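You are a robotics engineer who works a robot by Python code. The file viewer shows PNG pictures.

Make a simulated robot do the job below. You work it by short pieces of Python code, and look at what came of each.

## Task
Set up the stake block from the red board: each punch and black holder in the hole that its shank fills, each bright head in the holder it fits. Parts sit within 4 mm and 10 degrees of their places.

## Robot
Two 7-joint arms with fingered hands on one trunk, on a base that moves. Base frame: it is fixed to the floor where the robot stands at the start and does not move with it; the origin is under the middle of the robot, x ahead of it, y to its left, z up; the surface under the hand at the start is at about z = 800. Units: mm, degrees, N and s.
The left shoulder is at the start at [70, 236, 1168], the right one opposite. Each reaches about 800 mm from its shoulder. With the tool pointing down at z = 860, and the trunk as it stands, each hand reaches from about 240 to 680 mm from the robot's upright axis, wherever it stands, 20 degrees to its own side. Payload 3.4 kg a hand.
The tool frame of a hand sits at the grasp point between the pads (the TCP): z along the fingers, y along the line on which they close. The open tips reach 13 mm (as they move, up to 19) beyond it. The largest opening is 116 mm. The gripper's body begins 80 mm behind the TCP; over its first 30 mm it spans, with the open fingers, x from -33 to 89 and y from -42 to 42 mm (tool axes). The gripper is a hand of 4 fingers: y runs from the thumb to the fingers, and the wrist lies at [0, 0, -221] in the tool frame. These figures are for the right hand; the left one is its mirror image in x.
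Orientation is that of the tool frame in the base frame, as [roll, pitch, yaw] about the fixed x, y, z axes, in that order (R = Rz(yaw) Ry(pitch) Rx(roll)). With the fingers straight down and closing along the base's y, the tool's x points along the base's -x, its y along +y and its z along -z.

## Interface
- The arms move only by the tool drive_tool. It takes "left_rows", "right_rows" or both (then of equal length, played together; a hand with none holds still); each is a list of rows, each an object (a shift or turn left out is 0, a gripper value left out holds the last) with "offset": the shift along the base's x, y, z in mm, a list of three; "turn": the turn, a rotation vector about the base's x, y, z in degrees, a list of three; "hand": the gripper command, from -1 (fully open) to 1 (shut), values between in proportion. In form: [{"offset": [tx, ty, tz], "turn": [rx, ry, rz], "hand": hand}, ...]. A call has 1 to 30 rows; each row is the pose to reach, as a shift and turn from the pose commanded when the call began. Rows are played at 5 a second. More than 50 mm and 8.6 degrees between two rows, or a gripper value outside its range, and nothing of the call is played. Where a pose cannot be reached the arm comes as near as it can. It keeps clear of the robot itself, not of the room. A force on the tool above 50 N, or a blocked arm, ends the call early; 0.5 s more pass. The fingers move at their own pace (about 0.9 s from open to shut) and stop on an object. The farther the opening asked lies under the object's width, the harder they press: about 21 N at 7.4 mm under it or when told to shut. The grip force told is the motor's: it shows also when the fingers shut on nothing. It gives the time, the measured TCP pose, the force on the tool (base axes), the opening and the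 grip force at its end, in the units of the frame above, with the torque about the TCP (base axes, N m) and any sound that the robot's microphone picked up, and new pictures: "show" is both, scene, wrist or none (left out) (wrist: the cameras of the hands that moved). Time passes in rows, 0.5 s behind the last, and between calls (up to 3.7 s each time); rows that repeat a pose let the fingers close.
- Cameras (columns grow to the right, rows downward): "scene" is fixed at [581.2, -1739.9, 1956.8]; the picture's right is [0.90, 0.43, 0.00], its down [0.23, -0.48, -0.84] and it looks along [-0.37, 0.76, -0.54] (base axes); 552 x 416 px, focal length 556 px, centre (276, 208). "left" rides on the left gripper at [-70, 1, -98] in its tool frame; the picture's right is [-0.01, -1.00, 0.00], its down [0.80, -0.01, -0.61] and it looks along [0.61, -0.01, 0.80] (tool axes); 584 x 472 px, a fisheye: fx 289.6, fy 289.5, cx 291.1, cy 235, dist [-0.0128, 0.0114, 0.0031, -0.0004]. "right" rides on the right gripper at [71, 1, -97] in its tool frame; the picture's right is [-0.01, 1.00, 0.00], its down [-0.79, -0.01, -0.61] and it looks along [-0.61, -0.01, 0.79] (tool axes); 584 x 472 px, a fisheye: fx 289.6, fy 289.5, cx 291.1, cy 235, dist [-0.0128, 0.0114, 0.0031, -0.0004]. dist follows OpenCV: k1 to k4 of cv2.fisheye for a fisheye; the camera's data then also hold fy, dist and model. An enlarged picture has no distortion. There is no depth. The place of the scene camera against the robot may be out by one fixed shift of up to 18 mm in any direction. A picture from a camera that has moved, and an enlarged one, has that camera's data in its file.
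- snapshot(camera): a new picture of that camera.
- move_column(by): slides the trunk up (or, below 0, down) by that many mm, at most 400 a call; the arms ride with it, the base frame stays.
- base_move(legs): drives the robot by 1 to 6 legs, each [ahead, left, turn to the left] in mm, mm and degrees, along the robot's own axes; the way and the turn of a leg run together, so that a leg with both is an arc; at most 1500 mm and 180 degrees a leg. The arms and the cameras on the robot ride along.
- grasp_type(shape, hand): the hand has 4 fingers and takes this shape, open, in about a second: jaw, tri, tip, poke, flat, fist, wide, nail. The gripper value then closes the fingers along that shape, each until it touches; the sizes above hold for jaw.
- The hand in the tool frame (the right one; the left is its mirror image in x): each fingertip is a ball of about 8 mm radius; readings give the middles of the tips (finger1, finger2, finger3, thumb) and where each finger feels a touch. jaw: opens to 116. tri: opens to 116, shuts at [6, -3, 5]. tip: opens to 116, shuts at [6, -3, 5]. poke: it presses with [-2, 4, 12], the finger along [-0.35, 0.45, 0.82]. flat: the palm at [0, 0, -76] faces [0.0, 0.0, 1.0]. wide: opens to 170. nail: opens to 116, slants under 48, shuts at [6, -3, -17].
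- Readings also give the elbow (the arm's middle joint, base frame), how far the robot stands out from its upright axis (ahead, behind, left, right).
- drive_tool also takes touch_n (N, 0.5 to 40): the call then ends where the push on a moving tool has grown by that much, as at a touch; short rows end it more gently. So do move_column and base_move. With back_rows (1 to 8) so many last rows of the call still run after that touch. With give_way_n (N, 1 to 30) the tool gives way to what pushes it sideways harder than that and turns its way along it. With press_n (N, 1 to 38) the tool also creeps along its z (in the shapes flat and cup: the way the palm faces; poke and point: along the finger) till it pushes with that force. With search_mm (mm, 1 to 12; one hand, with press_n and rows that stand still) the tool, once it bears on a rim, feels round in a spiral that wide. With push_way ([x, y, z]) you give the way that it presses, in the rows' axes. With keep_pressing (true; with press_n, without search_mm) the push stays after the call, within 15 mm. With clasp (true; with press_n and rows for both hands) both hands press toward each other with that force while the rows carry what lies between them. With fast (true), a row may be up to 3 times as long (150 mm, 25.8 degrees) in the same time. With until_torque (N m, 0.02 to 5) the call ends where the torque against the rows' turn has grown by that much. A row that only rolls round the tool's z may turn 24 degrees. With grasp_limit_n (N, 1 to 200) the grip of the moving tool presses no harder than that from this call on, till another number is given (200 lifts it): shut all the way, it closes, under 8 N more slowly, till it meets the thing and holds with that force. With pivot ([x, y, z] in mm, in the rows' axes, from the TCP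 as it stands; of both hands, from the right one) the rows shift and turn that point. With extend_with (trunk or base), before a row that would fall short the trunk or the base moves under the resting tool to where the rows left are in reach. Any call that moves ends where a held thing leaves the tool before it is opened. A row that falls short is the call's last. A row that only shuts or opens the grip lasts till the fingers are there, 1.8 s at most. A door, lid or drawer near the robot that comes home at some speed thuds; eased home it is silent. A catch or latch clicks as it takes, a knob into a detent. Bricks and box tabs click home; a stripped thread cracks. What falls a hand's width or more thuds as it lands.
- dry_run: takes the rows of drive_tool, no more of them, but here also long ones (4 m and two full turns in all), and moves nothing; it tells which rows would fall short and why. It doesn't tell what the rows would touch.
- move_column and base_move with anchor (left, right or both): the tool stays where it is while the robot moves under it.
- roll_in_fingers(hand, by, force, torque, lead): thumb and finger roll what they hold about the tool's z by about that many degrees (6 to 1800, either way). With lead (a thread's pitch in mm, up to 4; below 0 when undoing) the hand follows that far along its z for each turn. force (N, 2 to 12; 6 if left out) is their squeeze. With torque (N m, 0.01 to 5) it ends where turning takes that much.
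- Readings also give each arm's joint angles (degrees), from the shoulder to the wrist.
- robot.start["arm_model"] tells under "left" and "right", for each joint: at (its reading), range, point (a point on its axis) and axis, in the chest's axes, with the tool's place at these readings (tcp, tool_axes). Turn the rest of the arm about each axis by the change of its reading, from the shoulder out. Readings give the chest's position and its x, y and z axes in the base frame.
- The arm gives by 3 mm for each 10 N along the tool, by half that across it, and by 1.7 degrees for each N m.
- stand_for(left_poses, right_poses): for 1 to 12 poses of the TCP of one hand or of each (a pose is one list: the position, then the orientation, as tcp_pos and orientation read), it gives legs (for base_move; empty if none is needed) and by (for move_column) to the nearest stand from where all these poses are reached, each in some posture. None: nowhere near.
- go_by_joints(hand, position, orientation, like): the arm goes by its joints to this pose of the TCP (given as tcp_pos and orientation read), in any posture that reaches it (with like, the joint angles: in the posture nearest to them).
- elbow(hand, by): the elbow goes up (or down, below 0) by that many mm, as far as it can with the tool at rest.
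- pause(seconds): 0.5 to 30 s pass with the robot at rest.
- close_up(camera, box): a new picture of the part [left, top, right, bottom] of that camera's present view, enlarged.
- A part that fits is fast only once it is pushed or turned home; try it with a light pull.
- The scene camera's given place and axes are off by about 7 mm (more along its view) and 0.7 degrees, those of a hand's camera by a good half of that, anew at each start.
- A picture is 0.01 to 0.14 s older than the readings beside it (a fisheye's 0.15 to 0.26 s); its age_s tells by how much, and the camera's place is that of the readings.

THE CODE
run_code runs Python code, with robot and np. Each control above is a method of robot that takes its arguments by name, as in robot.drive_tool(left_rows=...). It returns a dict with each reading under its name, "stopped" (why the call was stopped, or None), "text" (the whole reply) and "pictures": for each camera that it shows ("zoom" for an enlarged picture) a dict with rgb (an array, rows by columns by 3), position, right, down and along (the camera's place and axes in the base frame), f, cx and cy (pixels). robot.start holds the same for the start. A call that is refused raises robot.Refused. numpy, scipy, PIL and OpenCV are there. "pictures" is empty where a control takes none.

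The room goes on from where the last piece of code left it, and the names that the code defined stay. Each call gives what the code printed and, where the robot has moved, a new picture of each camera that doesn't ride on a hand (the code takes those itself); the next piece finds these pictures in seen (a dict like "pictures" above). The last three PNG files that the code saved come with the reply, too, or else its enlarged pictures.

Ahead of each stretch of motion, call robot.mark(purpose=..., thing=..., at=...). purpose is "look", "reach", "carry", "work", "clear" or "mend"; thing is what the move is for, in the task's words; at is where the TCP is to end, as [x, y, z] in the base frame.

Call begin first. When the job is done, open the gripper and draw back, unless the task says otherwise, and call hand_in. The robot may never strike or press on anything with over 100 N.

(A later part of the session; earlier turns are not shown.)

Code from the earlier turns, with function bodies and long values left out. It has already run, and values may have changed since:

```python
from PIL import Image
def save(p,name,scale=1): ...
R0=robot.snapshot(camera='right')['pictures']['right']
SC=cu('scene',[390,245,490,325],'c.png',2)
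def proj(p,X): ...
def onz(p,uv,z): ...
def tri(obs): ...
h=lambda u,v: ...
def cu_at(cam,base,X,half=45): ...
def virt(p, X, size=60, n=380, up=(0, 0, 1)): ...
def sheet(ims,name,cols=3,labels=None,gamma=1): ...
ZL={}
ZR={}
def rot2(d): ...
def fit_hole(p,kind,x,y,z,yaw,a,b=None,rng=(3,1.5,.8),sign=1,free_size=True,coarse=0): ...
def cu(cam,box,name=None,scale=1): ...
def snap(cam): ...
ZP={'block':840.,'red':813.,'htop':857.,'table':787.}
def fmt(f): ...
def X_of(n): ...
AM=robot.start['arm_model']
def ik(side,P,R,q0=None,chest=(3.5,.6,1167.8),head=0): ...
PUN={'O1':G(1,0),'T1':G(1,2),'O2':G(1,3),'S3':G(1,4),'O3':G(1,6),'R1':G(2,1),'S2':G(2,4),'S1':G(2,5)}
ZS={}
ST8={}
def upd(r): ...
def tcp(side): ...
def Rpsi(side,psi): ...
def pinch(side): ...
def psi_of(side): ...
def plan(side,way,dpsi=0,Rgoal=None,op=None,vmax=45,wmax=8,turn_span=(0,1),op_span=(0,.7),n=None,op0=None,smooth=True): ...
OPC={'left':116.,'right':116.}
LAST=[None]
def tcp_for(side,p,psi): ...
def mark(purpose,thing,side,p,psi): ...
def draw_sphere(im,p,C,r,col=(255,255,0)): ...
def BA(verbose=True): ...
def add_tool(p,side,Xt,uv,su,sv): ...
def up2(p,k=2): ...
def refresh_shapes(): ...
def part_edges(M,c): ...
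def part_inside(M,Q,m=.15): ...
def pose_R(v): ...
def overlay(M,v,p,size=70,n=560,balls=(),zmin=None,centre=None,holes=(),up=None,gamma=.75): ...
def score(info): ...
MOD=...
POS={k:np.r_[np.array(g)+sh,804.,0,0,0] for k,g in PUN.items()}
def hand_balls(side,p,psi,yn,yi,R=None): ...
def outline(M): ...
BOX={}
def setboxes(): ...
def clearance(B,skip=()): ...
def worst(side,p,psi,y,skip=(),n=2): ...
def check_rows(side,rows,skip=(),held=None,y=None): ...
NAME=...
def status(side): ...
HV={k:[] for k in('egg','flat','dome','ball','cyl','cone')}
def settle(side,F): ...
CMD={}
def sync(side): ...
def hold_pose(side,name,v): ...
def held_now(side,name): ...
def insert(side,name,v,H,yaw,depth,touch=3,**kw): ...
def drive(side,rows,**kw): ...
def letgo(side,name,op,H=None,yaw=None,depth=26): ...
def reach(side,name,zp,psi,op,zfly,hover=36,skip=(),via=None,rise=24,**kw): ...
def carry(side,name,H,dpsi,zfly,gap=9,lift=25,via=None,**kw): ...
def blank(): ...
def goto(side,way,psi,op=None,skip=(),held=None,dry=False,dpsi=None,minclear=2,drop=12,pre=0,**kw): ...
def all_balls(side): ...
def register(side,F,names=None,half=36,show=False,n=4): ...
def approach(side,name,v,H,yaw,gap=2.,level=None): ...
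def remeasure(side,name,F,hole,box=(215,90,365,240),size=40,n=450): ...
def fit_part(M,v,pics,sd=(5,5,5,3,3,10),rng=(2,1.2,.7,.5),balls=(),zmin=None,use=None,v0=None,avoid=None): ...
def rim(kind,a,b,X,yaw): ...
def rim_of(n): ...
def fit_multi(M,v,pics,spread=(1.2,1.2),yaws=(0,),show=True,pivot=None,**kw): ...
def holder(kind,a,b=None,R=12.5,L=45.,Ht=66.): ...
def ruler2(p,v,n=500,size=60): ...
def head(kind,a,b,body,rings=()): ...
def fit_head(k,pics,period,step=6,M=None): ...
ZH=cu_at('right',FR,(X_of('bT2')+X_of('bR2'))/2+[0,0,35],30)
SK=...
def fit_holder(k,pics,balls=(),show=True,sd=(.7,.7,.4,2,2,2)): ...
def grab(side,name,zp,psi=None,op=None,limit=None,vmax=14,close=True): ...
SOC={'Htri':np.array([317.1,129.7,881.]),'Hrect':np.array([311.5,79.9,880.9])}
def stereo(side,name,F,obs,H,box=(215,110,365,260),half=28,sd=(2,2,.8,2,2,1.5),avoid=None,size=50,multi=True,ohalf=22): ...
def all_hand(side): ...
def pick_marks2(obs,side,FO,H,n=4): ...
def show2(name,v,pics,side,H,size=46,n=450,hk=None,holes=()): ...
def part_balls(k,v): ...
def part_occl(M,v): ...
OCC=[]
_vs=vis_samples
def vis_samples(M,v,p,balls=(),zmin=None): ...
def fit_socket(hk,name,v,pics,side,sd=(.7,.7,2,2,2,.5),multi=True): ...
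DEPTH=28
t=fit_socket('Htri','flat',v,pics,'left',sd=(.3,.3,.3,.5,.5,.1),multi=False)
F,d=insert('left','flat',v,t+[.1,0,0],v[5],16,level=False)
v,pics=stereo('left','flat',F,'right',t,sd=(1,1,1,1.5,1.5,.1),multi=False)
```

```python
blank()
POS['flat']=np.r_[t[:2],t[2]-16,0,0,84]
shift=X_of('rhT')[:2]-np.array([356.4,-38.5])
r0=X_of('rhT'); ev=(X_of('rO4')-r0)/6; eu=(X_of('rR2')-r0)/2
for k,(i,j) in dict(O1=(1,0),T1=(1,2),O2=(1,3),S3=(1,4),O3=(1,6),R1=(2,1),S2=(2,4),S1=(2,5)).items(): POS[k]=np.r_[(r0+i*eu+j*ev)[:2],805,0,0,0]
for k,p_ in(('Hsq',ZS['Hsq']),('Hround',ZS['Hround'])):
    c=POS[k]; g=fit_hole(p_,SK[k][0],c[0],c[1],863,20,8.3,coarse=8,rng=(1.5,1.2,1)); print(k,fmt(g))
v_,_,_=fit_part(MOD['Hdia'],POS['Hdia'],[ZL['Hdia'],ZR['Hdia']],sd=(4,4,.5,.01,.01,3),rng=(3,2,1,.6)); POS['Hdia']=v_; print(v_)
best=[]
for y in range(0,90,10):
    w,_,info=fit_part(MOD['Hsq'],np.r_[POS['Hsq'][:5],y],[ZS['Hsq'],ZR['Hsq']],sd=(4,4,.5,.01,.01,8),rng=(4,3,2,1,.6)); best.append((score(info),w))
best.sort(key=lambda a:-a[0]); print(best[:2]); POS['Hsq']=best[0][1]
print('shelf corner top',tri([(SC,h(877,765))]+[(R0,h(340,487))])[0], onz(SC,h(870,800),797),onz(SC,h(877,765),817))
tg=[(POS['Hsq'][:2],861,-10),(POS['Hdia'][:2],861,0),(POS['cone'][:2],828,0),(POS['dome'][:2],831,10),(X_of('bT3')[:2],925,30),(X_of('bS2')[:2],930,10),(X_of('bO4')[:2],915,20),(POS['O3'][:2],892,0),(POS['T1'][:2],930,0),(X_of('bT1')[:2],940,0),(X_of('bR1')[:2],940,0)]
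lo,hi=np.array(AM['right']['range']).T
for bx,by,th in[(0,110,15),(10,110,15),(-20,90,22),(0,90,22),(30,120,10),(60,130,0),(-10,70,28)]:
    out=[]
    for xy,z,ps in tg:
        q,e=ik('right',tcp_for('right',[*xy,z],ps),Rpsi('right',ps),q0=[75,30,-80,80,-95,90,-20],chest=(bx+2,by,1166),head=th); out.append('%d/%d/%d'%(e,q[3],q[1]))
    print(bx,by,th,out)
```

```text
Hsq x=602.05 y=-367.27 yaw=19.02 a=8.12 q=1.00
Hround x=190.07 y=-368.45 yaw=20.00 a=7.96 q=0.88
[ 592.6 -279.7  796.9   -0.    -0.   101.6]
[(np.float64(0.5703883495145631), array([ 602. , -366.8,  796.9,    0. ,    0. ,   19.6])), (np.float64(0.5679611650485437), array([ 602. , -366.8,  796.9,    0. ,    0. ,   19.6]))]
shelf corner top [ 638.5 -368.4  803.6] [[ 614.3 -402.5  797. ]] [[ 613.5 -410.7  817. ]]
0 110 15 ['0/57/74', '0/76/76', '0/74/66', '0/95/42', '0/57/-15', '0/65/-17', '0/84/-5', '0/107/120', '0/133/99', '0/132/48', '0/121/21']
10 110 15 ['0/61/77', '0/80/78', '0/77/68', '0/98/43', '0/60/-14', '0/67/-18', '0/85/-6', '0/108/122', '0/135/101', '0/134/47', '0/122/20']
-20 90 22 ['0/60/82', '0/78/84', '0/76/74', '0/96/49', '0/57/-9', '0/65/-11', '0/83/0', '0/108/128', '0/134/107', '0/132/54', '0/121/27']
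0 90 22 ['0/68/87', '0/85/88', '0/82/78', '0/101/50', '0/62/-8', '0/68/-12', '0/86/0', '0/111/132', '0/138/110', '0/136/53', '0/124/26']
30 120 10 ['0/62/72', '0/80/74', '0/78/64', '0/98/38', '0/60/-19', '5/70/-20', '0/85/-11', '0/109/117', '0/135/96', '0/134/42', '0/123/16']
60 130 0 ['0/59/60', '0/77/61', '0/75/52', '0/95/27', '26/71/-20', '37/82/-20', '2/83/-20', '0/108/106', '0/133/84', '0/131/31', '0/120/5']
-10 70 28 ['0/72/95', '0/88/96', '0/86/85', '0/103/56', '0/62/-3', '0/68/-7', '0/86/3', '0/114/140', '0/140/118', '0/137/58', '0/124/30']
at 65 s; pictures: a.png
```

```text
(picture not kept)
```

```python
blank()
POS['Hround'][:2]=[190.5,-368.5]
BOX['shelf']=(np.array([614,-405])+rot2(-5.9)@np.array([210,450]),84.1,450,210,822)
F=letgo('left','flat',46)
p=pinch('left')
lrows=plan('left',[p+[0,0,28],p+[20,15,55],[566,298,1000]],dpsi=56-psi_of('left'),op=116,op_span=(.25,.9),turn_span=(.2,1))
print(len(lrows),check_rows('left',lrows))
FR=sync('right'); OPC['right']=116
for ps in(-60,-80,-45):
    dps=(ps-psi_of('right'))%360; T=POS['egg']
    rows=plan('right',[[300,-175,960],[T[0]+6,T[1],895],[T[0],T[1],838+34]],dpsi=dps,op=36,turn_span=(0,.85),wmax=8.4)
    rows.append(dict(rows[-1],offset=list(np.array(rows[-1]['offset'])-[0,0,34])))
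    print(ps,len(rows),robot.dry_run(right_rows=rows)['text'][:400])
```

```text
given - commanded [ 0.1 -0.2  0.2]
left t 66.1 pinch [315.8 130.5 904. ] psi 30.1 tilt [-2.1  3.3] F [0.1, 0.9, 0.1] open 47.2 grip 0.0 q [  76.   46.  -86.  136. -100.   96.   30.] tips [[-18.8, 31.8, 3.6], [-19.1, -31.0, 4.7]]
10 [(9.0, 'flat', 0), (140.3, 'Hhex', 6)]
-60 18 right hand would fall short: row 12, 13, 14, 15, 16, 17, 18 (row 12: joint 4 at its end (1 is at the shoulder); short by 8.0 mm and 3.0 degrees; the last pose is in reach with the trunk moved by 100.0 mm; with extend_with the robot looks for a place from which the rows are in reach)
right fingertips at the last pose, as now bent (base frame): [[151.0, -213.0, 834.0], [132.0, -180.0, 835.0], [247.0
-80 16 right hand would fall short: row 11, 12, 13, 14, 15, 16 (row 11: joint 4 at its end (1 is at the shoulder); short by 19.0 mm and 7.0 degrees; the last pose is in reach with the trunk moved by 100.0 mm; with extend_with the robot looks for a place from which the rows are in reach)
right fingertips at the last pose, as now bent (base frame): [[144.0, -192.0, 834.0], [137.0, -154.0, 835.0], [267.0, -
-45 20 right hand would fall short: row 13, 14, 15, 16, 17, 18, 19, 20 (row 13: joint 4 at its end (1 is at the shoulder); short by 5.0 mm and 2.0 degrees; the last pose is in reach with the trunk moved by 100.0 mm; with extend_with the robot looks for a place from which the rows are in reach)
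right fingertips at the last pose, as now bent (base frame): [[162.0, -227.0, 834.0], [135.0, -200.0, 835.0], [2
at 66 s; pictures: scene, a.png
```

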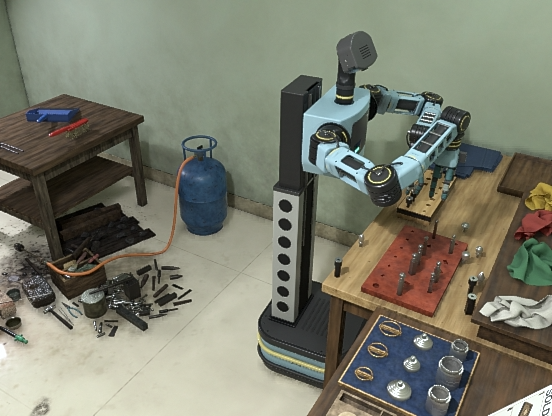

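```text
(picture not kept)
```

```python
blank()
T=POS['egg']; mark('reach',NAME['egg'],'right',[T[0],T[1],838],-60)
r=upd(robot.grasp_type(shape='tip',hand='right')); LAST[0]=r; sync('left'); sync('right')
p=pinch('left'); dps=(-60-psi_of('right'))%360
rrows=plan('right',[[345,-190,990],[T[0]+110,T[1]-30,892]],dpsi=dps,op=36,turn_span=(0,1),wmax=8.4)
lrows=plan('left',[p+[0,0,28],p+[20,15,55],[566,298,1000]],dpsi=56-psi_of('left'),op=116,op_span=(.25,.9),turn_span=(.2,1),vmax=28)
n=max(len(rrows),len(lrows)); lrows+=[lrows[-1]]*(n-len(lrows)); rrows+=[rrows[-1]]*(n-len(rrows))
print(n,check_rows('right',rrows),check_rows('left',lrows)); tx=robot.dry_run(right_rows=rrows,left_rows=lrows)['text']; print(tx[:200])
assert 'every row is in reach' in tx
r=upd(robot.drive_tool(left_rows=lrows,right_rows=rrows)); LAST[0]=r; print(r['stopped']); OPC.update(left=116,right=36); CMD.clear()
sync('left'); F=sync('right'); status('left'); status('right'); save(F,'a.png')
```

```text
given - commanded [ 0.1 -0.1  0.2]
given - commanded [-0. -0. -0.]
16 [(52.9, 'O2', 15), (82.9, 'T1', 10)] [(9.0, 'flat', 0), (140.3, 'Hhex', 9), (140.9, 'block', 8)]
every row is in reach
left fingertips at the last pose, as now bent (base frame): [[539.0, 316.0, 997.0], [519.0, 283.0, 996.0], [570.0, 249.0, 996.0], [591.0, 281.0, 996.0]]
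right fingertips at the l
None
left t 71.3 pinch [ 566.1  297.8 1000.3] psi 56.2 tilt [ 0.  -0.2] F [0.0, 0.1, -0.6] open 116.0 grip 0.0 q [ 87.  46. -76.  77. -95. 101.  -3.] tips [[-19.2, 65.8, 4.2], [-19.1, -66.1, 5.0]]
right t 71.3 pinch [ 321.8 -207.9  892. ] psi -60.2 tilt [-0.2  0. ] F [0.1, -0.2, 0.3] open 34.8 grip 0.0 q [  74.   67.  -87.  141. -104.   87.   44.] tips [[19.1, 26.4, 5.0], [18.8, -27.4, 5.0]]
at 71 s; pictures: scene, a.png
```

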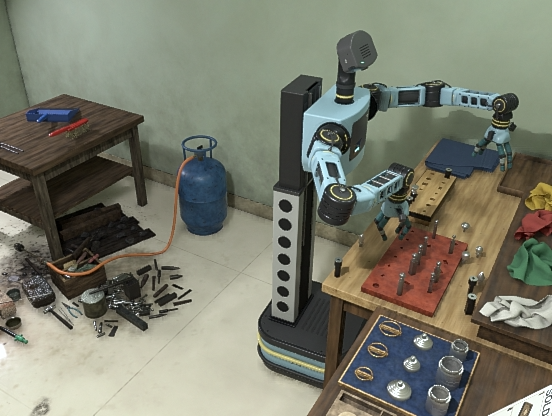

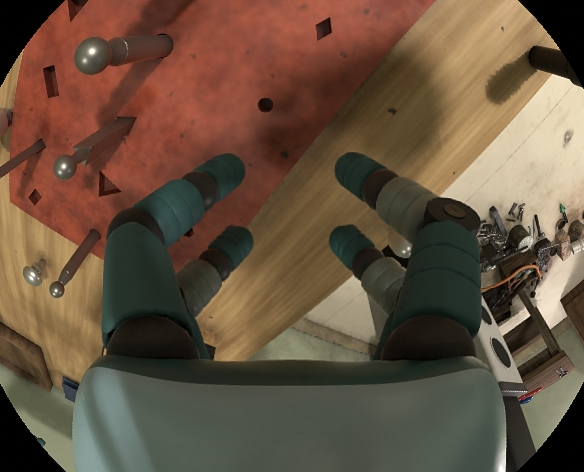

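```python
register('right',F,['rhO','rhD','rT3','rR3','rR2'],show=True)
FL=snap('left'); register('left',FL,['bO2','bS3','bO4','bS1','bT1','bO3'],half=26,show=True)
BA(); settle('right',F); P,R=tcp('right'); Zf=cu('right',[190,130,400,290]); v=up2(Zf,2)
for tp in ST8['right_fingertips']: draw_sphere(v['rgb'],v,P+R@[np.sign(tp[0])*19,np.sign(tp[1])*np.abs(np.array(ST8['right_fingertips'])[:,1]).mean(),5],8)
Image.fromarray(v['rgb'][150:950]).save('a.png'); print(ST8['right_fingertips'])
PV={k:[] for k in PUN}
for k in('T1','O2','O1','R1'):
    try: PV[k].append(cu_at('right',F,POS[k][:3]+[0,0,50],55))
    except Exception as e: print(k,e)
```

```text
rhO 0.78 1.26 q0.94; rhD 0.77 1.45 q1.00; rT3 0.52 0.47 q1.00; rR3 -0.03 0.72 q0.79; rR2 -0.05 -0.23 q0.94; registered on 5 adj [ 1.51 -0.17 -1.11  0.   -0.   -0.11] max res 0.08
bS3 -0.33 -1.37 q1.00; bT1 -0.43 -1.99 q0.94; bO3 -0.34 -1.67 q0.98; registered on 3 adj [-0.38 -0.36  0.34  0.09 -0.06  0.03] max res 0.06
left [ 2.69 -4.32  2.16  0.28  0.    0.55] sd [0.21 0.68 0.94 0.05 0.05 0.05]
right [-0.54  3.49 -1.05 -0.05  0.1   0.06] sd [0.42 0.84 0.98 0.1  0.06 0.06]
{'block': 841.1, 'red': 817.3, 'htop': 862.9, 'table': 797.0} rms 0.34 view rms [0.39 0.37 0.62 0.03 0.03 0.02] bad [] tool [ 0.66 -0.5  -0.12 -0.26]
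[[19.1, 26.4, 5.0], [-19.2, 25.7, 4.2], [-18.9, -26.3, 4.3], [18.8, -27.4, 5.0]]
at 71 s; pictures: a.png
```

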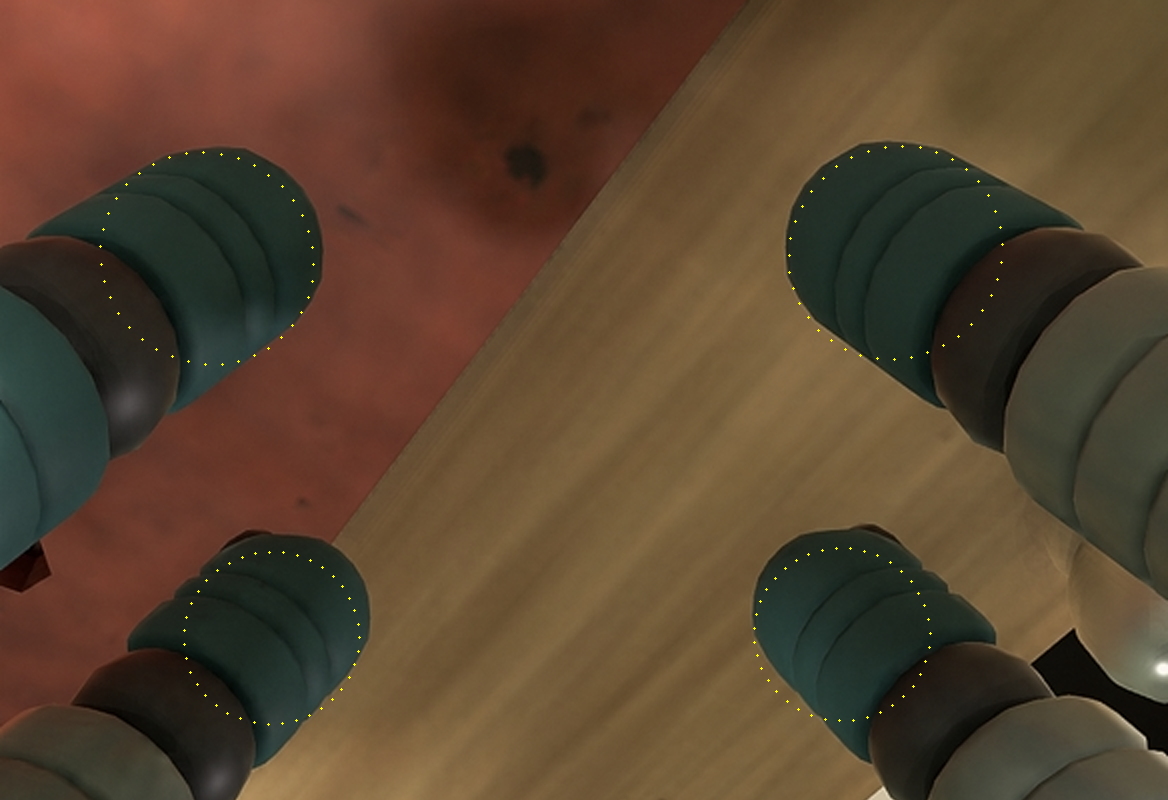

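```python
blank()
add_tool(Zf,'right',[19,0,5],proj(Zf,P+R@[19,0,5])[0]+np.array([3.5,-7])/2,.3,.8)
add_tool(Zf,'right',[-19,0,5],proj(Zf,P+R@[-19,0,5])[0]+np.array([5,-14])/2,.3,.8)
BA(); BYAW=refresh_shapes(); settle('right',F)
d=POS['egg'][:2]-pinch('right')[:2]; print(d)
r=upd(robot.base_move(legs=[[float(d[0]),float(d[1]),0]])); LAST[0]=r; CMD.clear(); print(r['stopped'],r['robot x, y, heading'],r['chest position'])
F=sync('right'); status('right'); save(F,'a.png')
```

```text
left [ 2.71 -3.89  1.44  0.28  0.    0.54] sd [0.2  0.56 0.71 0.05 0.05 0.05]
right [-0.84  4.15 -1.69 -0.04  0.11  0.07] sd [0.24 0.54 0.82 0.09 0.06 0.06]
{'block': 842.0, 'red': 818.1, 'htop': 863.7, 'table': 797.0} rms 0.34 view rms [0.4  0.37 0.62 0.03 0.03 0.02] bad [] tool [ 0.61 -0.76 -0.18 -0.67  0.03  0.04 -0.62  0.79]
[-110.5   27.7]
None [-112.9, 26.4, -0.1] [-107.5, 27.0, 1172.5]
right t 73.2 pinch [ 211.5 -181.3  891.5] psi -60.2 tilt [-0.3  0.1] F [-0.2, 0.2, 0.8] open 34.8 grip 0.1 q [  74.   67.  -87.  141. -103.   87.   44.] tips [[19.1, 26.4, 5.0], [18.8, -27.4, 5.0]]
at 73 s; pictures: scene, a.png
```

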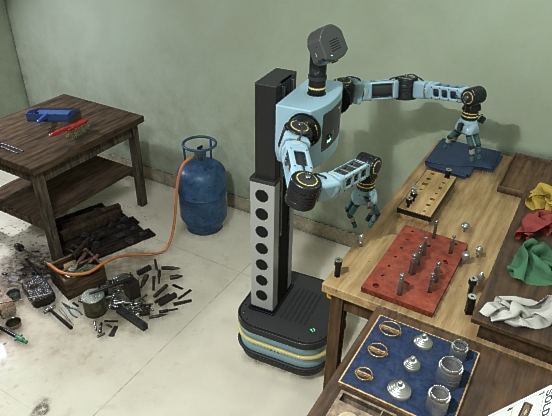

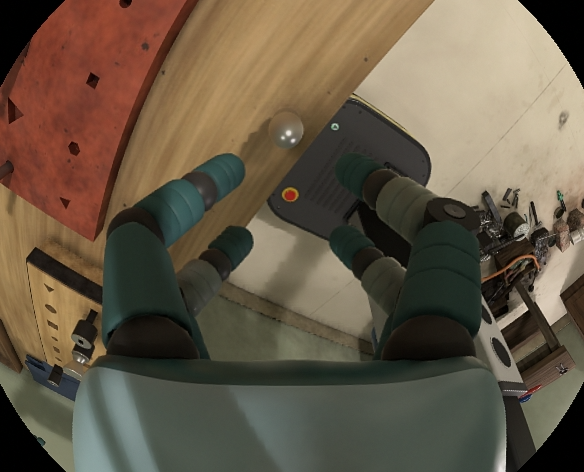

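```python
ZP['table']=ZP['block']-44; setboxes(); BOX['shelf']=(np.array([614,-405])+rot2(-5.9)@np.array([210,450]),84.1,450,210,823); BOX['table']=(np.array([500,0]),84,900,500,ZP['table'])
for k in('Hround','egg','dome','ball','cyl','cone','Hsq','Hdia'): POS[k][2]=ZP['table']
for k in('Hhex','Htri','Hrect'): POS[k][2]=ZP['block']-28
POS['flat'][2]=ZP['block']+22
class DD(dict):
    def get(self,k,d=None): return dict.get(self,k,[2.]*3+[.15]*3)
VSIG=DD()
register('right',F,['rhS','rhX','rhT','rhO','rT3'],half=26,show=True); status('right')
Zp=cu_at('right',F,POS['egg'][:3]+[0,0,30],45)
y0=POS['egg'][5]
v=fit_multi(MOD['egg'],POS['egg'],[Zp],sd=(4,4,.3,.01,.01,.1),spread=(1,1)); print(POS['egg'])
v2,_,info=fit_part(MOD['egg'],v,[Zp]+HV['egg'],sd=(4,4,1,.01,.01,4),rng=(1.5,.8,.5,.4)); print(v2,info)
sheet([overlay(MOD['egg'],v,Zp,n=400,size=40),overlay(MOD['egg'],v2,HV['egg'][-1],n=400,size=56)],'a.png',2)
```

```text
rhS 0.55 -0.99 q1.00; rhX 0.61 -1.75 q1.00; rhT 0.67 -2.42 q0.97; rhO 0.63 -0.29 q1.00; rT3 -0.79 -2.07 q0.94; registered on 5 adj [ 2.06  2.08 -0.76  0.09 -0.06 -0.15] max res 0.06
right t 73.2 pinch [ 209.4 -181.3  893.3] psi -60.1 tilt [-0.1  0.1] F [-0.2, 0.2, 0.8] open 34.8 grip 0.1 q [  74.   67.  -87.  141. -103.   87.   44.] tips [[19.1, 26.4, 5.0], [18.8, -27.4, 5.0]]
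0.91 [ 211.74 -180.57  797.9     0.     -0.     29.26]
{'0ring': '21/24', '0sil': '21/22'}
[ 211.1 -180.9  798.     0.    -0.    29.3]
[ 211.6 -180.8  798.4    0.     0.    28.9] {'0ring': '21/24', '0sil': '12/22', '1foot': '22/28', '1ring': '24/27', '1side': '23/32', '1sil': '35/40', '2foot': '14/27', '2ring': '25/26', '2side': '24/30', '2sil': '38/40', '3foot': '15/27', '3ring': '24/26', '3side': '30/32', '3sil': '40/40', '4foot': '9/27', '4ring': '5/25', '4side': '5/26', '4sil': '12/38'}
at 73 s; pictures: a.png
```

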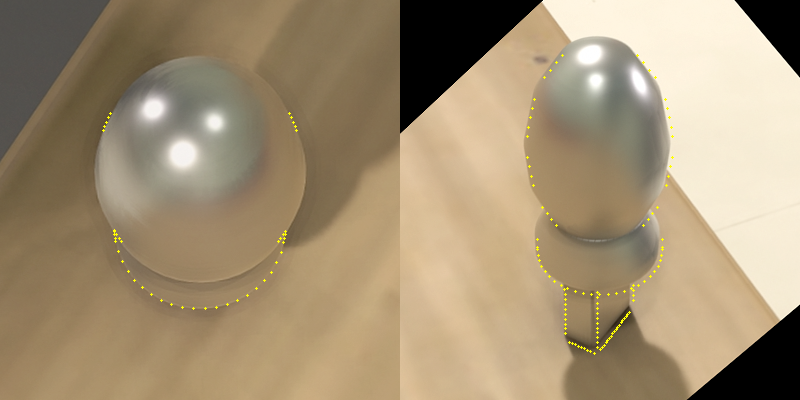

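```python
blank()
_pe=part_edges
def part_edges(M,c):
    S,T,K=_pe(M,c); pr=np.array(M['prof'],float); S=list(S);T=list(T);K=list(K); rings=[tuple(np.round(r,2)) for r in M.get('rings',[])]
    for i in range(1,len(pr)-1):
        if tuple(np.round(pr[i],2)) in rings: continue
        a=pr[i]-pr[i-1]; b=pr[i+1]-pr[i]; n1=np.array([a[0],-a[1]]); n2=np.array([b[0],-b[1]])
        if a[0]*b[1]-a[1]*b[0]>=0: continue
        z,r=pr[i]; t=np.arange(0,2*np.pi,1.3/max(r,1)); X=np.c_[r*np.cos(t),r*np.sin(t),np.full(len(t),z)]; d=c-X; dr=d[:,0]*np.cos(t)+d[:,1]*np.sin(t)
        k=(n1[0]*dr+n1[1]*d[:,2])*(n2[0]*dr+n2[1]*d[:,2])<0
        S+=list(X[k]); T+=list(np.c_[-np.sin(t),np.cos(t),0*t][k]); K+=['sil']*k.sum()
    return np.array(S),np.array(T),np.array(K)
v=fit_multi(MOD['egg'],v,[Zp],sd=(4,4,.3,.01,.01,.1),spread=(1,1)); POS['egg']=v.copy(); POS['egg'][5]=29.
F=grab('right','egg',ZP['table']+36+5,close=False,vmax=18)
def look_part(side,name,F,reg_=True,box=(215,110,365,260),sd=(3,3,.5,.01,.01,.1),**kw):
    if reg_: register(side,F,half=28)
    Z=cu(side,box); B=[(b[:3],b[3]) for b in all_hand(side)]; v=fit_multi(MOD[name],POS[name],[Z],sd=sd,spread=(1,1),balls=B,**kw)
    P,R=tcp(side); zp=pinch(side)[2]-5; c=v[:3]+pose_R(v)@[0,0,zp-v[2]]
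    with np.printoptions(precision=2): print('axis - pinch (tool axes)',R.T@(c-pinch(side)+[0,0,5]),'height of tips over foot %.1f'%(zp-v[2]))
    return v,Z,B
v,Z,B=look_part('right','egg',F); sheet([overlay(MOD['egg'],v,Z,n=400,size=50,balls=B)],'a.png',1)
```

```text
0.92 [ 211.78 -180.6   797.74    0.     -0.     29.26]
{'0ring': '20/24', '0sil': '64/67'}
clear [(28.0, 'table', 4)]
given - commanded [-0.9 -1.1  0.8]
right t 74.7 pinch [ 213.1 -181.6  838. ] psi -60.0 tilt [-0.2 -0. ] F [0.5, 0.4, -0.5] open 34.8 grip 0.0 q [  67.   65.  -92.  136. -113.   81.   44.] tips [[19.1, 26.4, 5.0], [18.8, -27.4, 5.0]]
[]
['rhS', 'rhX', 'rhT'] registered on 3 adj [-0.18  1.6  -0.94 -0.04 -0.07  0.01] max res 0.06
0.90 [ 211.81 -180.71  797.47    0.     -0.     29.  ]
{'0foot': '3/8', '0ring': '24/24', '0side': '1/4', '0sil': '68/71'}
axis - pinch (tool axes) [-0.69  1.    0.  ] height of tips over foot 37.3
at 75 s; pictures: scene, a.png
```

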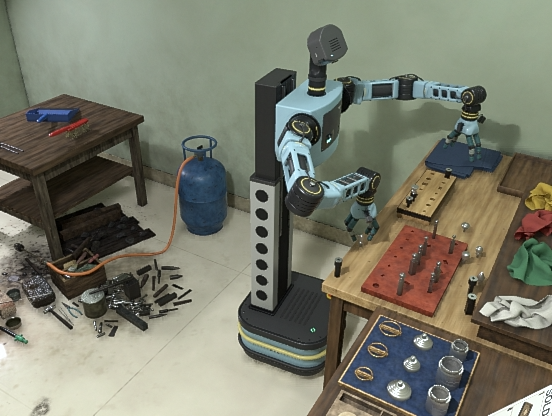

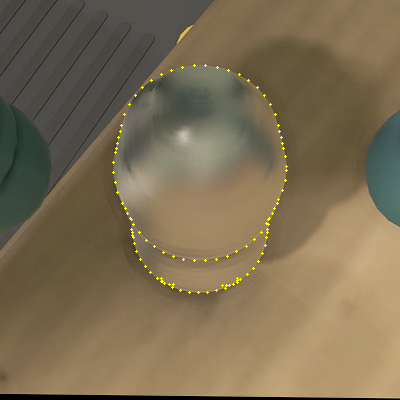

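```python
blank()
def close_on(side,name,v,h,limit):
    c=v[:3]+pose_R(v)@[0,0,h]+[0,0,5]; d=[float(x) for x in c-pinch(side)]
    r=drive(side,[dict(offset=d)]+[dict(offset=d,hand=1.0)]*6,grasp_limit_n=limit); F=sync(side); status(side); print([l for l in r['text'].split('\n') if side+'_touch' in l]); return F
POS['egg']=v.copy()
F=close_on('right','egg',v,35.5,13)
v,Z,B=look_part('right','egg',F,sd=(2,2,.7,3,3,.1)); sheet([overlay(MOD['egg'],v,Z,n=400,size=50,balls=B)],'a.png',1)
```

```text
given - commanded [-0.9 -0.1  0.6]
right t 76.7 pinch [ 211.9 -180.5  836. ] psi -60.1 tilt [-0.1  0.1] F [-0.1, 0.5, -0.1] open 10.0 grip 12.9 q [  67.   65.  -92.  136. -114.   81.   44.] tips [[18.8, 14.9, 6.3], [19.1, -13.4, 3.8]]
['right_touch: [[18.8, 9.8, 3.9], -, -, [19.0, -9.2, 3.5]]']
['rhS', 'rhX', 'rhT'] registered on 3 adj [ 0.14  0.44  0.02  0.01 -0.    0.01] max res 0.07
0.93 [ 212.25 -180.27  797.94   -2.67   -0.52   29.  ]
0.68 [ 211.56 -180.41  797.58   -0.58    0.26   29.  ]
{'0foot': '8/11', '0ring': '24/24', '0side': '2/5', '0sil': '51/51'}
axis - pinch (tool axes) [-0.23  0.93  0.04] height of tips over foot 33.3
at 77 s; pictures: scene, a.png
```

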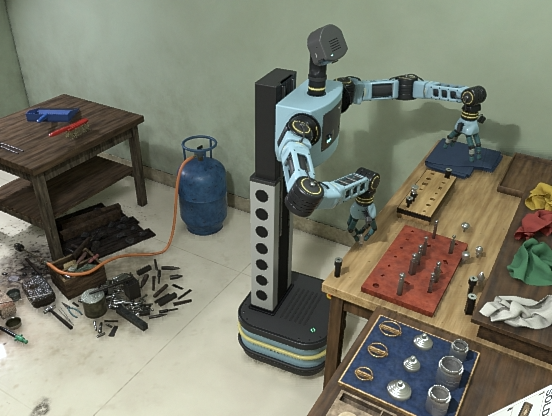

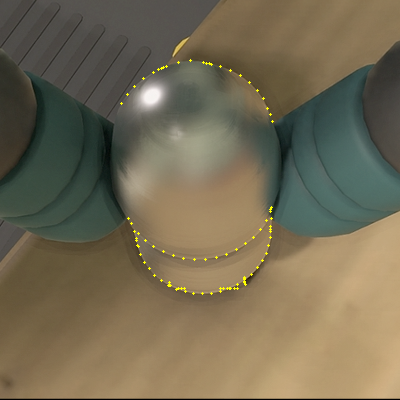

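```python
blank()
hold_pose('right','egg',v)
POS['Hrect']=np.r_[X_of('bR2')[:2],ZP['block']-28,0,0,84]
w,_,info=fit_part(MOD['Hrect'],POS['Hrect'],[ZH],sd=(.5,.5,.2,2,2,.1),use=['ring','sil'],zmin=ZP['block']+1); POS['Hrect']=w; SOC['Hrect']=w[:3]+pose_R(w)@[0,0,66]; print(SOC['Hrect'],info)
POS['Htri'][:2]=X_of('bT2')[:2]; POS['flat'][:2]=X_of('bT2')[:2]
print(worst('right',[*SOC['Hrect'][:2],SOC['Hrect'][2]-16+38],-5,24,('egg','Hrect')))
F=carry('right','egg',SOC['Hrect'],84-29,897,lift=40,gap=10)
v,pics=stereo('right','egg',F,'left',SOC['Hrect'],sd=(2,2,1,2,2,3))
POS['egg']=v; t=fit_socket('Hrect','egg',v,pics+[ZH],'right',sd=(.7,.7,1,2,2,.1)); print(v[:3]-t)
show2('egg',v,pics,'right',t,hk='Hrect')
```

```text
[311.5  81.5 880. ] {'0ring': '49/74', '0sil': '7/26'}
[(-1.2, 'flat'), (14.2, 'Htri')]
17 rows; clear [(10.0, 'held-Hrect', 15), (19.2, 'flat', 15), (28.2, 'table', 0), (48.7, 'Hrect', 9)]
given - commanded [-1.5  1.7  0.5]
right t 81.2 pinch [310.8  82.4 928. ] psi -5.1 tilt [ 0.3 -0. ] F [0.2, 0.6, -1.3] open 10.0 grip 13.1 q [ 83.   8. -86.  93. -97.  93.   0.] tips [[18.8, 14.9, 6.3], [19.1, -13.4, 3.8]]
['bT1', 'bO3', 'bR1', 'bS3'] registered on 4 adj [ 1.05  0.57 -0.47 -0.03 -0.03  0.06] max res 0.05
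['bT1', 'bO3', 'bR1', 'bS3'] registered on 4 adj [ 1.15 -0.68  1.18  0.04 -0.05 -0.01] max res 0.06
0.86 [311.49  81.91 891.89  -0.26  -2.39  78.94]
{'0foot': '4/6', '0ring': '24/24', '0side': '0/3', '0sil': '53/57', '1foot': '21/27', '1ring': '21/26', '1side': '33/35', '1sil': '31/40'}
carried [311.11  82.   890.45  -1.5   -2.5   83.92] 
fitted  [311.49  81.91 891.89  -0.26  -2.39  78.94] 
err [-0.01  0.44 11.86]
0.73 [311.37  82.02 814.29   0.12  -0.49  84.  ]
{'0ring': '48/48', '0sil': '23/26', '1ring': '53/65', '1sil': '16/28', '2ring': '41/67', '2sil': '8/26'}
Hrect top [311.51  81.46 880.28]
[-0.   0.5 11.6]
at 81 s; pictures: scene, a.png
```

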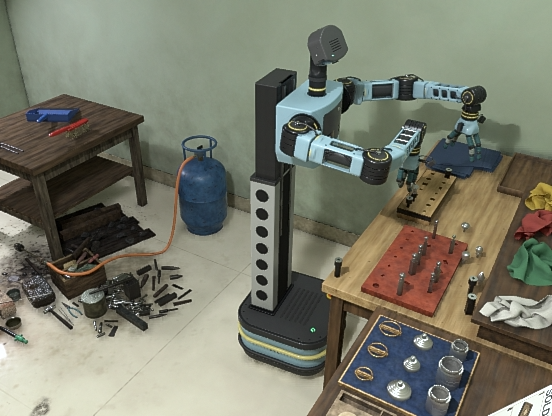

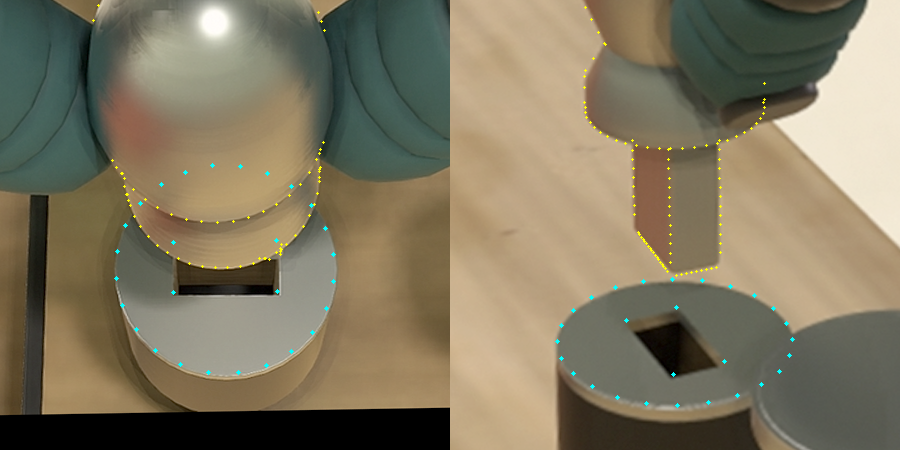

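```python
blank()
SOC['Hrect']=t
print(fmt(fit_hole(pics[0],'rect',*t,84,11.6,5.9,coarse=0,rng=(.8,.6,.5),free_size=False)))
F=approach('right','egg',v,t,83.9,gap=2.2)
v,pics=stereo('right','egg',F,'left',t,sd=(.7,.7,.5,.7,.7,2),multi=False)
t=fit_socket('Hrect','egg',v,pics,'right',sd=(.3,.3,.3,.5,.5,.1),multi=False); print(v[:3]-t)
show2('egg',v,pics,'right',t,hk='Hrect')
```

```text
x=311.87 y=81.55 z=880.28 yaw=83.71 a=11.60 b=5.90 q=0.58
given - commanded [-1.2  0.1  0.1]
right t 82.6 pinch [311.2  81.9 918.2] psi -0.1 tilt [ 0.2 -2.4] F [0.3, 1.2, -0.1] open 9.9 grip 13.0 q [ 83.   7. -88.  92. -97.  93.  -5.] tips [[18.8, 14.9, 6.3], [19.1, -13.4, 3.8]]
['bT1', 'bO3', 'bR1', 'bS3'] registered on 4 adj [ 0.39  1.7  -1.21 -0.04 -0.02  0.02] max res 0.06
['bT1', 'bO3', 'bR1', 'bS3'] registered on 4 adj [ 1.23 -0.61  1.17  0.04 -0.06 -0.01] max res 0.07
0.90 {'0foot': '5/6', '0ring': '24/24', '0side': '0/3', '0sil': '54/56', '1foot': '25/27', '1ring': '21/26', '1side': '31/33', '1sil': '33/40'}
carried [311.37  80.61 883.38   0.05  -0.02  83.98] 
fitted  [311.46  80.6  883.19  -0.13   0.14  83.13] 
err [-0.05 -0.86  2.91]
{'0ring': '48/53', '0sil': '20/26', '1ring': '52/65', '1sil': '15/28'}
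Hrect top [311.5   81.61 880.4 ]
[-0.  -1.   2.8]
at 83 s; pictures: scene, a.png
```

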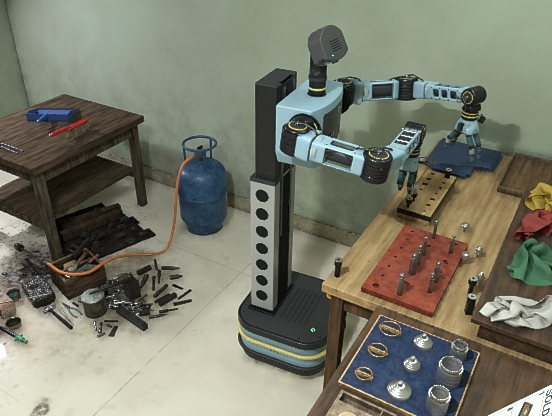

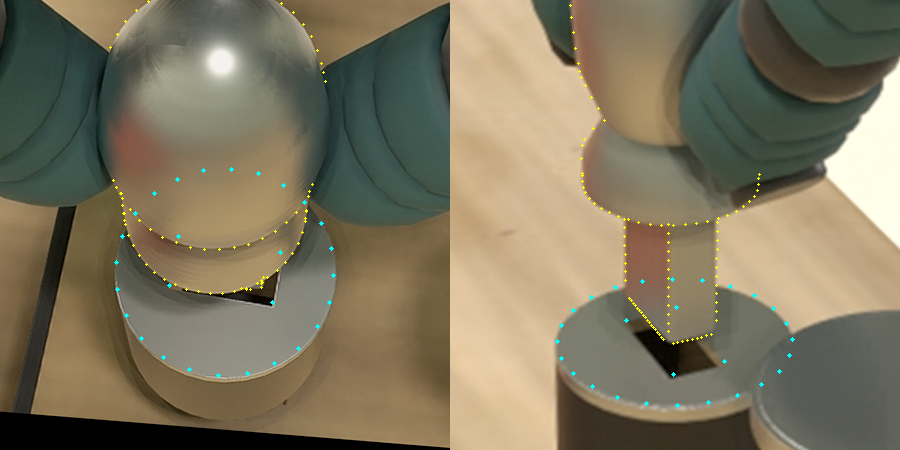

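```python
blank()
F,d=insert('right','egg',v,t+[.1,0,0],v[5],16,level=False)
v,pics=stereo('right','egg',F,'left',t,sd=(1,1,1,1.5,1.5,.1),multi=False,); show2('egg',v,pics,'right',t-[0,0,0],size=70,n=400)
```

```text
clear [(-2.0, 'flat', 11)]
STOP: stopped in row 12 (right hand): the force on the tool changed by as much as was asked; the
right t 85.5 pinch [310.4  84.2 900.5] psi -0.2 tilt [ 0.1 -2.2] F [0.2, 0.7, -0.6] open 10.0 grip 13.0 q [ 82.   6. -90.  91. -99.  92.  -5.] tips [[18.8, 14.9, 6.3], [19.1, -13.4, 3.8]]
rows 12 foot [311.3  83.3 863.5  -0.2   0.   83.1] depth 16.9
['bT1', 'bO3', 'bR1', 'bS3'] registered on 4 adj [ 1.87 -0.16 -0.48 -0.02  0.07 -0.03] max res 0.05
['bT1', 'bO3', 'bR1', 'bS3'] registered on 4 adj [ 1.2  -0.79  1.24  0.04 -0.05 -0.02] max res 0.06
0.60 {'0foot': '3/4', '0ring': '22/24', '0side': '0/3', '0sil': '45/47', '1foot': '0/27', '1ring': '13/26', '1side': '2/31', '1sil': '37/40'}
carried [311.69  81.26 863.83  -0.14   0.05  83.12] 
fitted  [311.36  81.34 863.82   0.53  -0.04  83.11] 
err [ -0.15  -0.27 -16.58]
at 85 s; pictures: scene, a.png
```

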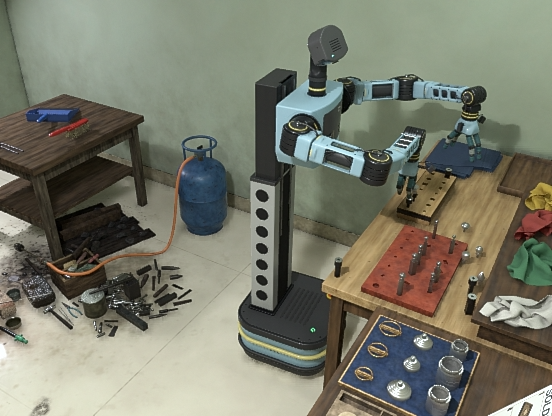

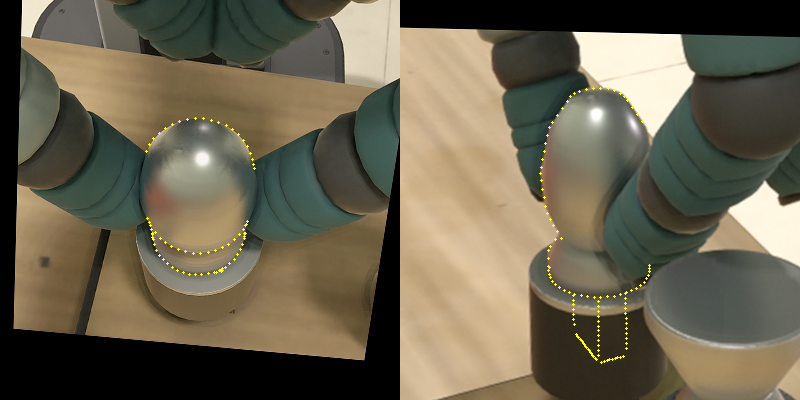

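```python
POS['egg']=np.r_[t[:2],t[2]-16,0,0,83.5]
wf,_,info=fit_part(MOD['flat'],POS['flat'],[pics[1]],sd=(.7,.7,.2,.5,.5,.1),use=['ring','sil'],zmin=882); print(wf,POS['flat'],info)
P,R=tcp('right')
for y in(14.5,18.5,20,22):
    print(y,[(dz,round(clearance(hand_balls('right',pinch('right')+[0,0,dz],0,y,y,R),('egg',))['flat'],1)) for dz in(0,3,6,10)])
sheet([virt(pics[1],t+[0,20,25],70,500)['rgb']],'a.png',1)
```

```text
[316.8 130.9 864.    0.4  -0.3  84. ] [317.  131.1 864.    0.    0.   84. ] {'0ring': '32/39', '0sil': '15/41'}
14.5 [(0, 4.8), (3, 7.3), (6, 9.9), (10, 12.3)]
18.5 [(0, 1.0), (3, 3.5), (6, 5.0), (10, 7.4)]
20 [(0, 0.3), (3, 2.4), (6, 3.8), (10, 6.2)]
22 [(0, -1.1), (3, 0.6), (6, 2.2), (10, 4.4)]
at 85 s; pictures: a.png
```

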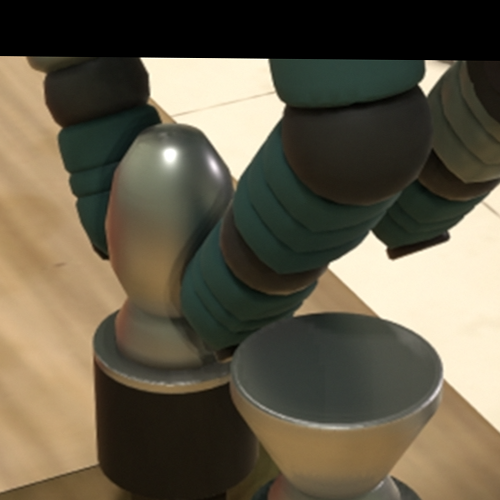

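```python
blank()
F=letgo('right','egg',23); settle('right',F); p=pinch('right')
F=reach('right','Hround',ZP['table']+63,-25,40,935,hover=30,rise=26,skip=('egg',),minclear=-1,via=[[265,-170]],op_span=(.15,.6))
save(F,'a.png')
register('right',F,half=28,show=True)
Zp=cu_at('right',F,POS['Hround'][:3]+[0,0,45],55)
v=fit_multi(MOD['Hround'],POS['Hround'],[Zp],sd=(5,5,.5,.01,.01,.01),spread=(1,1))
sheet([overlay(MOD['Hround'],v,Zp,n=380,size=60)],'b.png',1)
```

```text
given - commanded [ 1.3 -0.6 -0.4]
right t 86.9 pinch [311.7  83.6 900. ] psi -0.3 tilt [ 0.1 -2.4] F [-0.3, 0.1, -0.6] open 22.0 grip 0.2 q [ 82.   6. -90.  91. -99.  92.  -5.] tips [[18.5, 19.4, 5.1], [18.4, -18.9, 4.6]]
18 rows; clear [(1.8, 'flat', 0), (19.4, 'Hround', 16), (41.7, 'Hrect', 2), (108.2, 'red', 4)]
given - commanded [ 0.1 -1.4 -1. ]
right t 91.6 pinch [ 189.4 -369.2  890.4] psi -24.6 tilt [-0.1 -0.1] F [0.0, 0.2, 0.7] open 39.0 grip 0.1 q [ 73. 110. -88. 137. -96.  76. -37.] tips [[19.1, 27.6, 5.2], [18.9, -28.0, 5.0]]
[] registered on 0 adj [0. 0. 0. 0. 0. 0.] max res 0.00
0.86 [ 191.26 -367.67  797.      0.      0.     -0.  ]
{'0foot': '12/16', '0ring': '62/70', '0sil': '45/52'}
at 92 s; pictures: scene, a.png, b.png
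```

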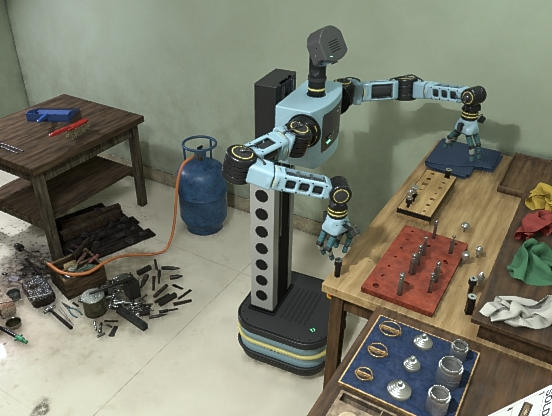

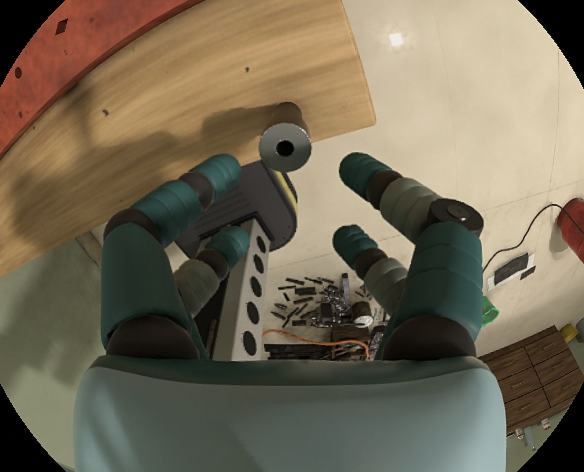

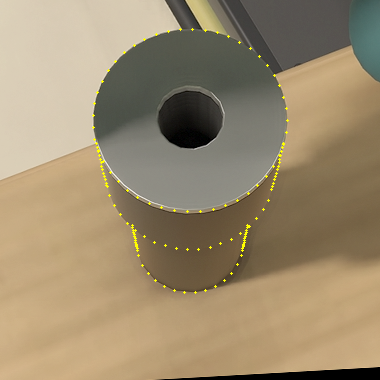

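```python
blank()
POS['Hround']=v.copy()
F=grab('right','Hround',v[2]+63,limit=200)
Z=cu('right',[215,90,365,260]); p=pinch('right'); B=[(b[:3],b[3]) for b in all_hand('right')]
v=fit_multi(MOD['Hround'],[p[0],p[1],p[2]-63,0,0,0],[Z],sd=(3,3,1,3,3,.01),balls=B); hold_pose('right','Hround',v)
sheet([overlay(MOD['Hround'],v,Z,n=380,size=60,balls=B)],'a.png',1)
assert ST8['right_gripper_force']>12
mark('carry',NAME['Hround'],'right',[*X_of('bO4')[:2],877],10)
F=goto('right',[p+[0,0,30],p+[25,25,95],[250,-290,992]],-20,held='Hround',drop=0)
r=upd(robot.base_move(legs=[[114,43.4,22]])); LAST[0]=r; CMD.clear(); print(r['stopped'],r['robot x, y, heading'],r['chest position'])
F=sync('right'); status('right'); POS['Hround']=held_now('right','Hround')
register('right',F,half=26,show=True,n=6); status('right')
```

```text
clear [(49.0, 'table', 3)]
given - commanded [ 1.  -1.2 -0.6]
right t 95.1 pinch [ 192.1 -367.5  860.3] psi -24.7 tilt [-0.1  0. ] F [0.0, 0.0, -0.1] open 13.5 grip 21.2 q [  69.  107.  -91.  135. -101.   71.  -36.] tips [[18.7, 18.3, 4.2], [18.5, -15.5, 2.3]]
['right_touch: [[19.5, 13.8, 3.7], -, -, [17.8, -11.5, 4.1]]']
0.86 [ 190.41 -367.43  798.46    0.48   -1.05    0.  ]
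0.81 [ 190.61 -367.5   798.02   -0.05   -0.8    -0.  ]
{'0foot': '11/15', '0ring': '56/65', '0sil': '35/39'}
6 rows; clear [(53.0, 'table', 0), (91.6, 'held-red', 2), (138.4, 'red', 3)]
given - commanded [0.1 1.  0.7]
right t 97.0 pinch [ 249.1 -287.9  993.3] psi -20.4 tilt [0.1 0.1] F [-0.7, 0.5, -2.2] open 14.0 grip 21.2 q [ 82.  88. -71. 134. -83.  97. -23.] tips [[18.7, 18.3, 4.2], [18.5, -15.5, 2.3]]
None [-9.4, 90.9, 21.8] [-5.5, 91.8, 1167.5]
right t 99.2 pinch [441.6 -69.1 993.3] psi 1.4 tilt [0.2 0.3] F [-0.2, 0.1, -1.3] open 14.0 grip 20.5 q [ 82.  88. -71. 134. -83.  97. -23.] tips [[18.7, 18.3, 4.2], [18.5, -15.5, 2.3]]
['rT3', 'rR2', 'rR3', 'bT1', 'rT2', 'bO3'] rT3 -1.20 -0.50 q0.78; rR2 -1.30 -0.21 q1.00; rR3 -1.14 -0.35 q0.92; bT1 -1.68 -0.12 q0.83; rT2 -0.90 -0.34 q0.83; bO3 -1.81 0.04 q1.00; registered on 6 adj [-0.55 -0.87 -0.26  0.08 -0.01  0.11] max res 0.07
right t 99.2 pinch [442.5 -68.6 993. ] psi 1.3 tilt [0.3 0.2] F [-0.2, 0.1, -1.3] open 14.0 grip 20.5 q [ 82.  88. -71. 134. -83.  97. -23.] tips [[18.7, 18.3, 4.2], [18.5, -15.5, 2.3]]
at 99 s; pictures: scene, a.png
```

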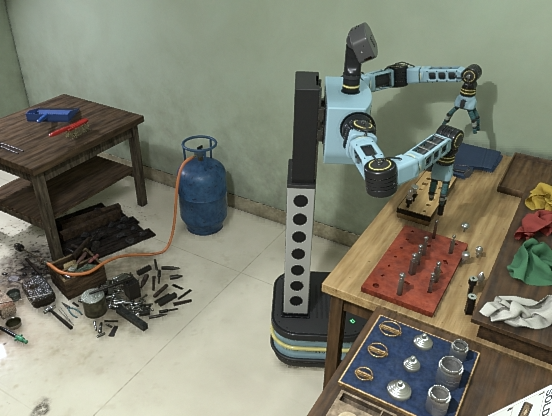

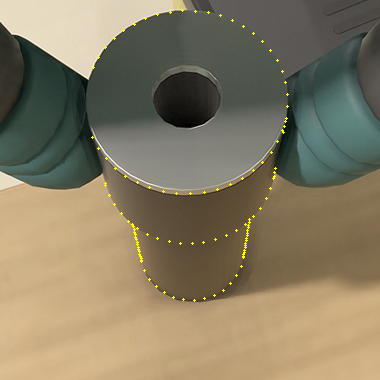

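```python
blank()
for k in('O1','R1','T1','O2','S3'):
    X=POS[k][:3]+[0,0,50]; uv=proj(F,X)[0]
    if 20<uv[0]<564 and 20<uv[1]<400: PV[k].append(cu_at('right',F,X,45))
POS['Hround']=held_now('right','Hround'); p=pinch('right'); H=X_of('bO4'); hz=p[2]-POS['Hround'][2]; off=rot2(14)@(POS['Hround'][:2]-p[:2]); tgt=np.r_[H[:2]-off,H[2]+9+hz]
F=goto('right',[[415,90,975],[365,260,tgt[2]+20],tgt],None,dpsi=14,held='Hround',vmax=42)
v,pics=stereo('right','Hround',F,'left',H,box=(215,90,365,260),sd=(2,2,1,2,2,.01),avoid=rim_of('bO4'))
show2('Hround',v,pics,'right',H,holes=['bO4'],size=56,n=400)
```

```text
17 rows; clear [(9.0, 'held-block', 15), (47.2, 'held-O1', 2), (52.7, 'flat', 6), (57.9, 'block', 15)]
given - commanded [0.7 1.8 0.5]
right t 103.4 pinch [338.6 331.3 913.8] psi 15.2 tilt [0.1 0. ] F [-0.1, 0.2, -1.7] open 14.0 grip 20.6 q [  80.    0.  -86.   87. -101.   93.    3.] tips [[18.7, 18.3, 4.2], [18.1, -15.8, 4.4]]
['bS2', 'bO2', 'bR3', 'bO1'] registered on 4 adj [ 1.96  1.35  0.61 -0.01 -0.06 -0.03] max res 0.08
['bS2', 'bR3', 'bO1', 'bS3'] registered on 3 adj [ 0.39  1.16  0.83  0.    0.07 -0.13] max res 0.14
0.75 [336.94 328.95 852.24   1.1   -1.16  39.94]
{'0foot': '13/15', '0ring': '60/65', '0sil': '31/42', '1foot': '12/17', '1ring': '21/31', '1sil': '39/65'}
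carried [336.56 328.33 852.25   0.82  -0.67  39.94] 
fitted  [336.94 328.95 852.24   1.1   -1.16  39.94] 
err [-1.02 -0.46 10.28]
at 103 s; pictures: scene, a.png
```

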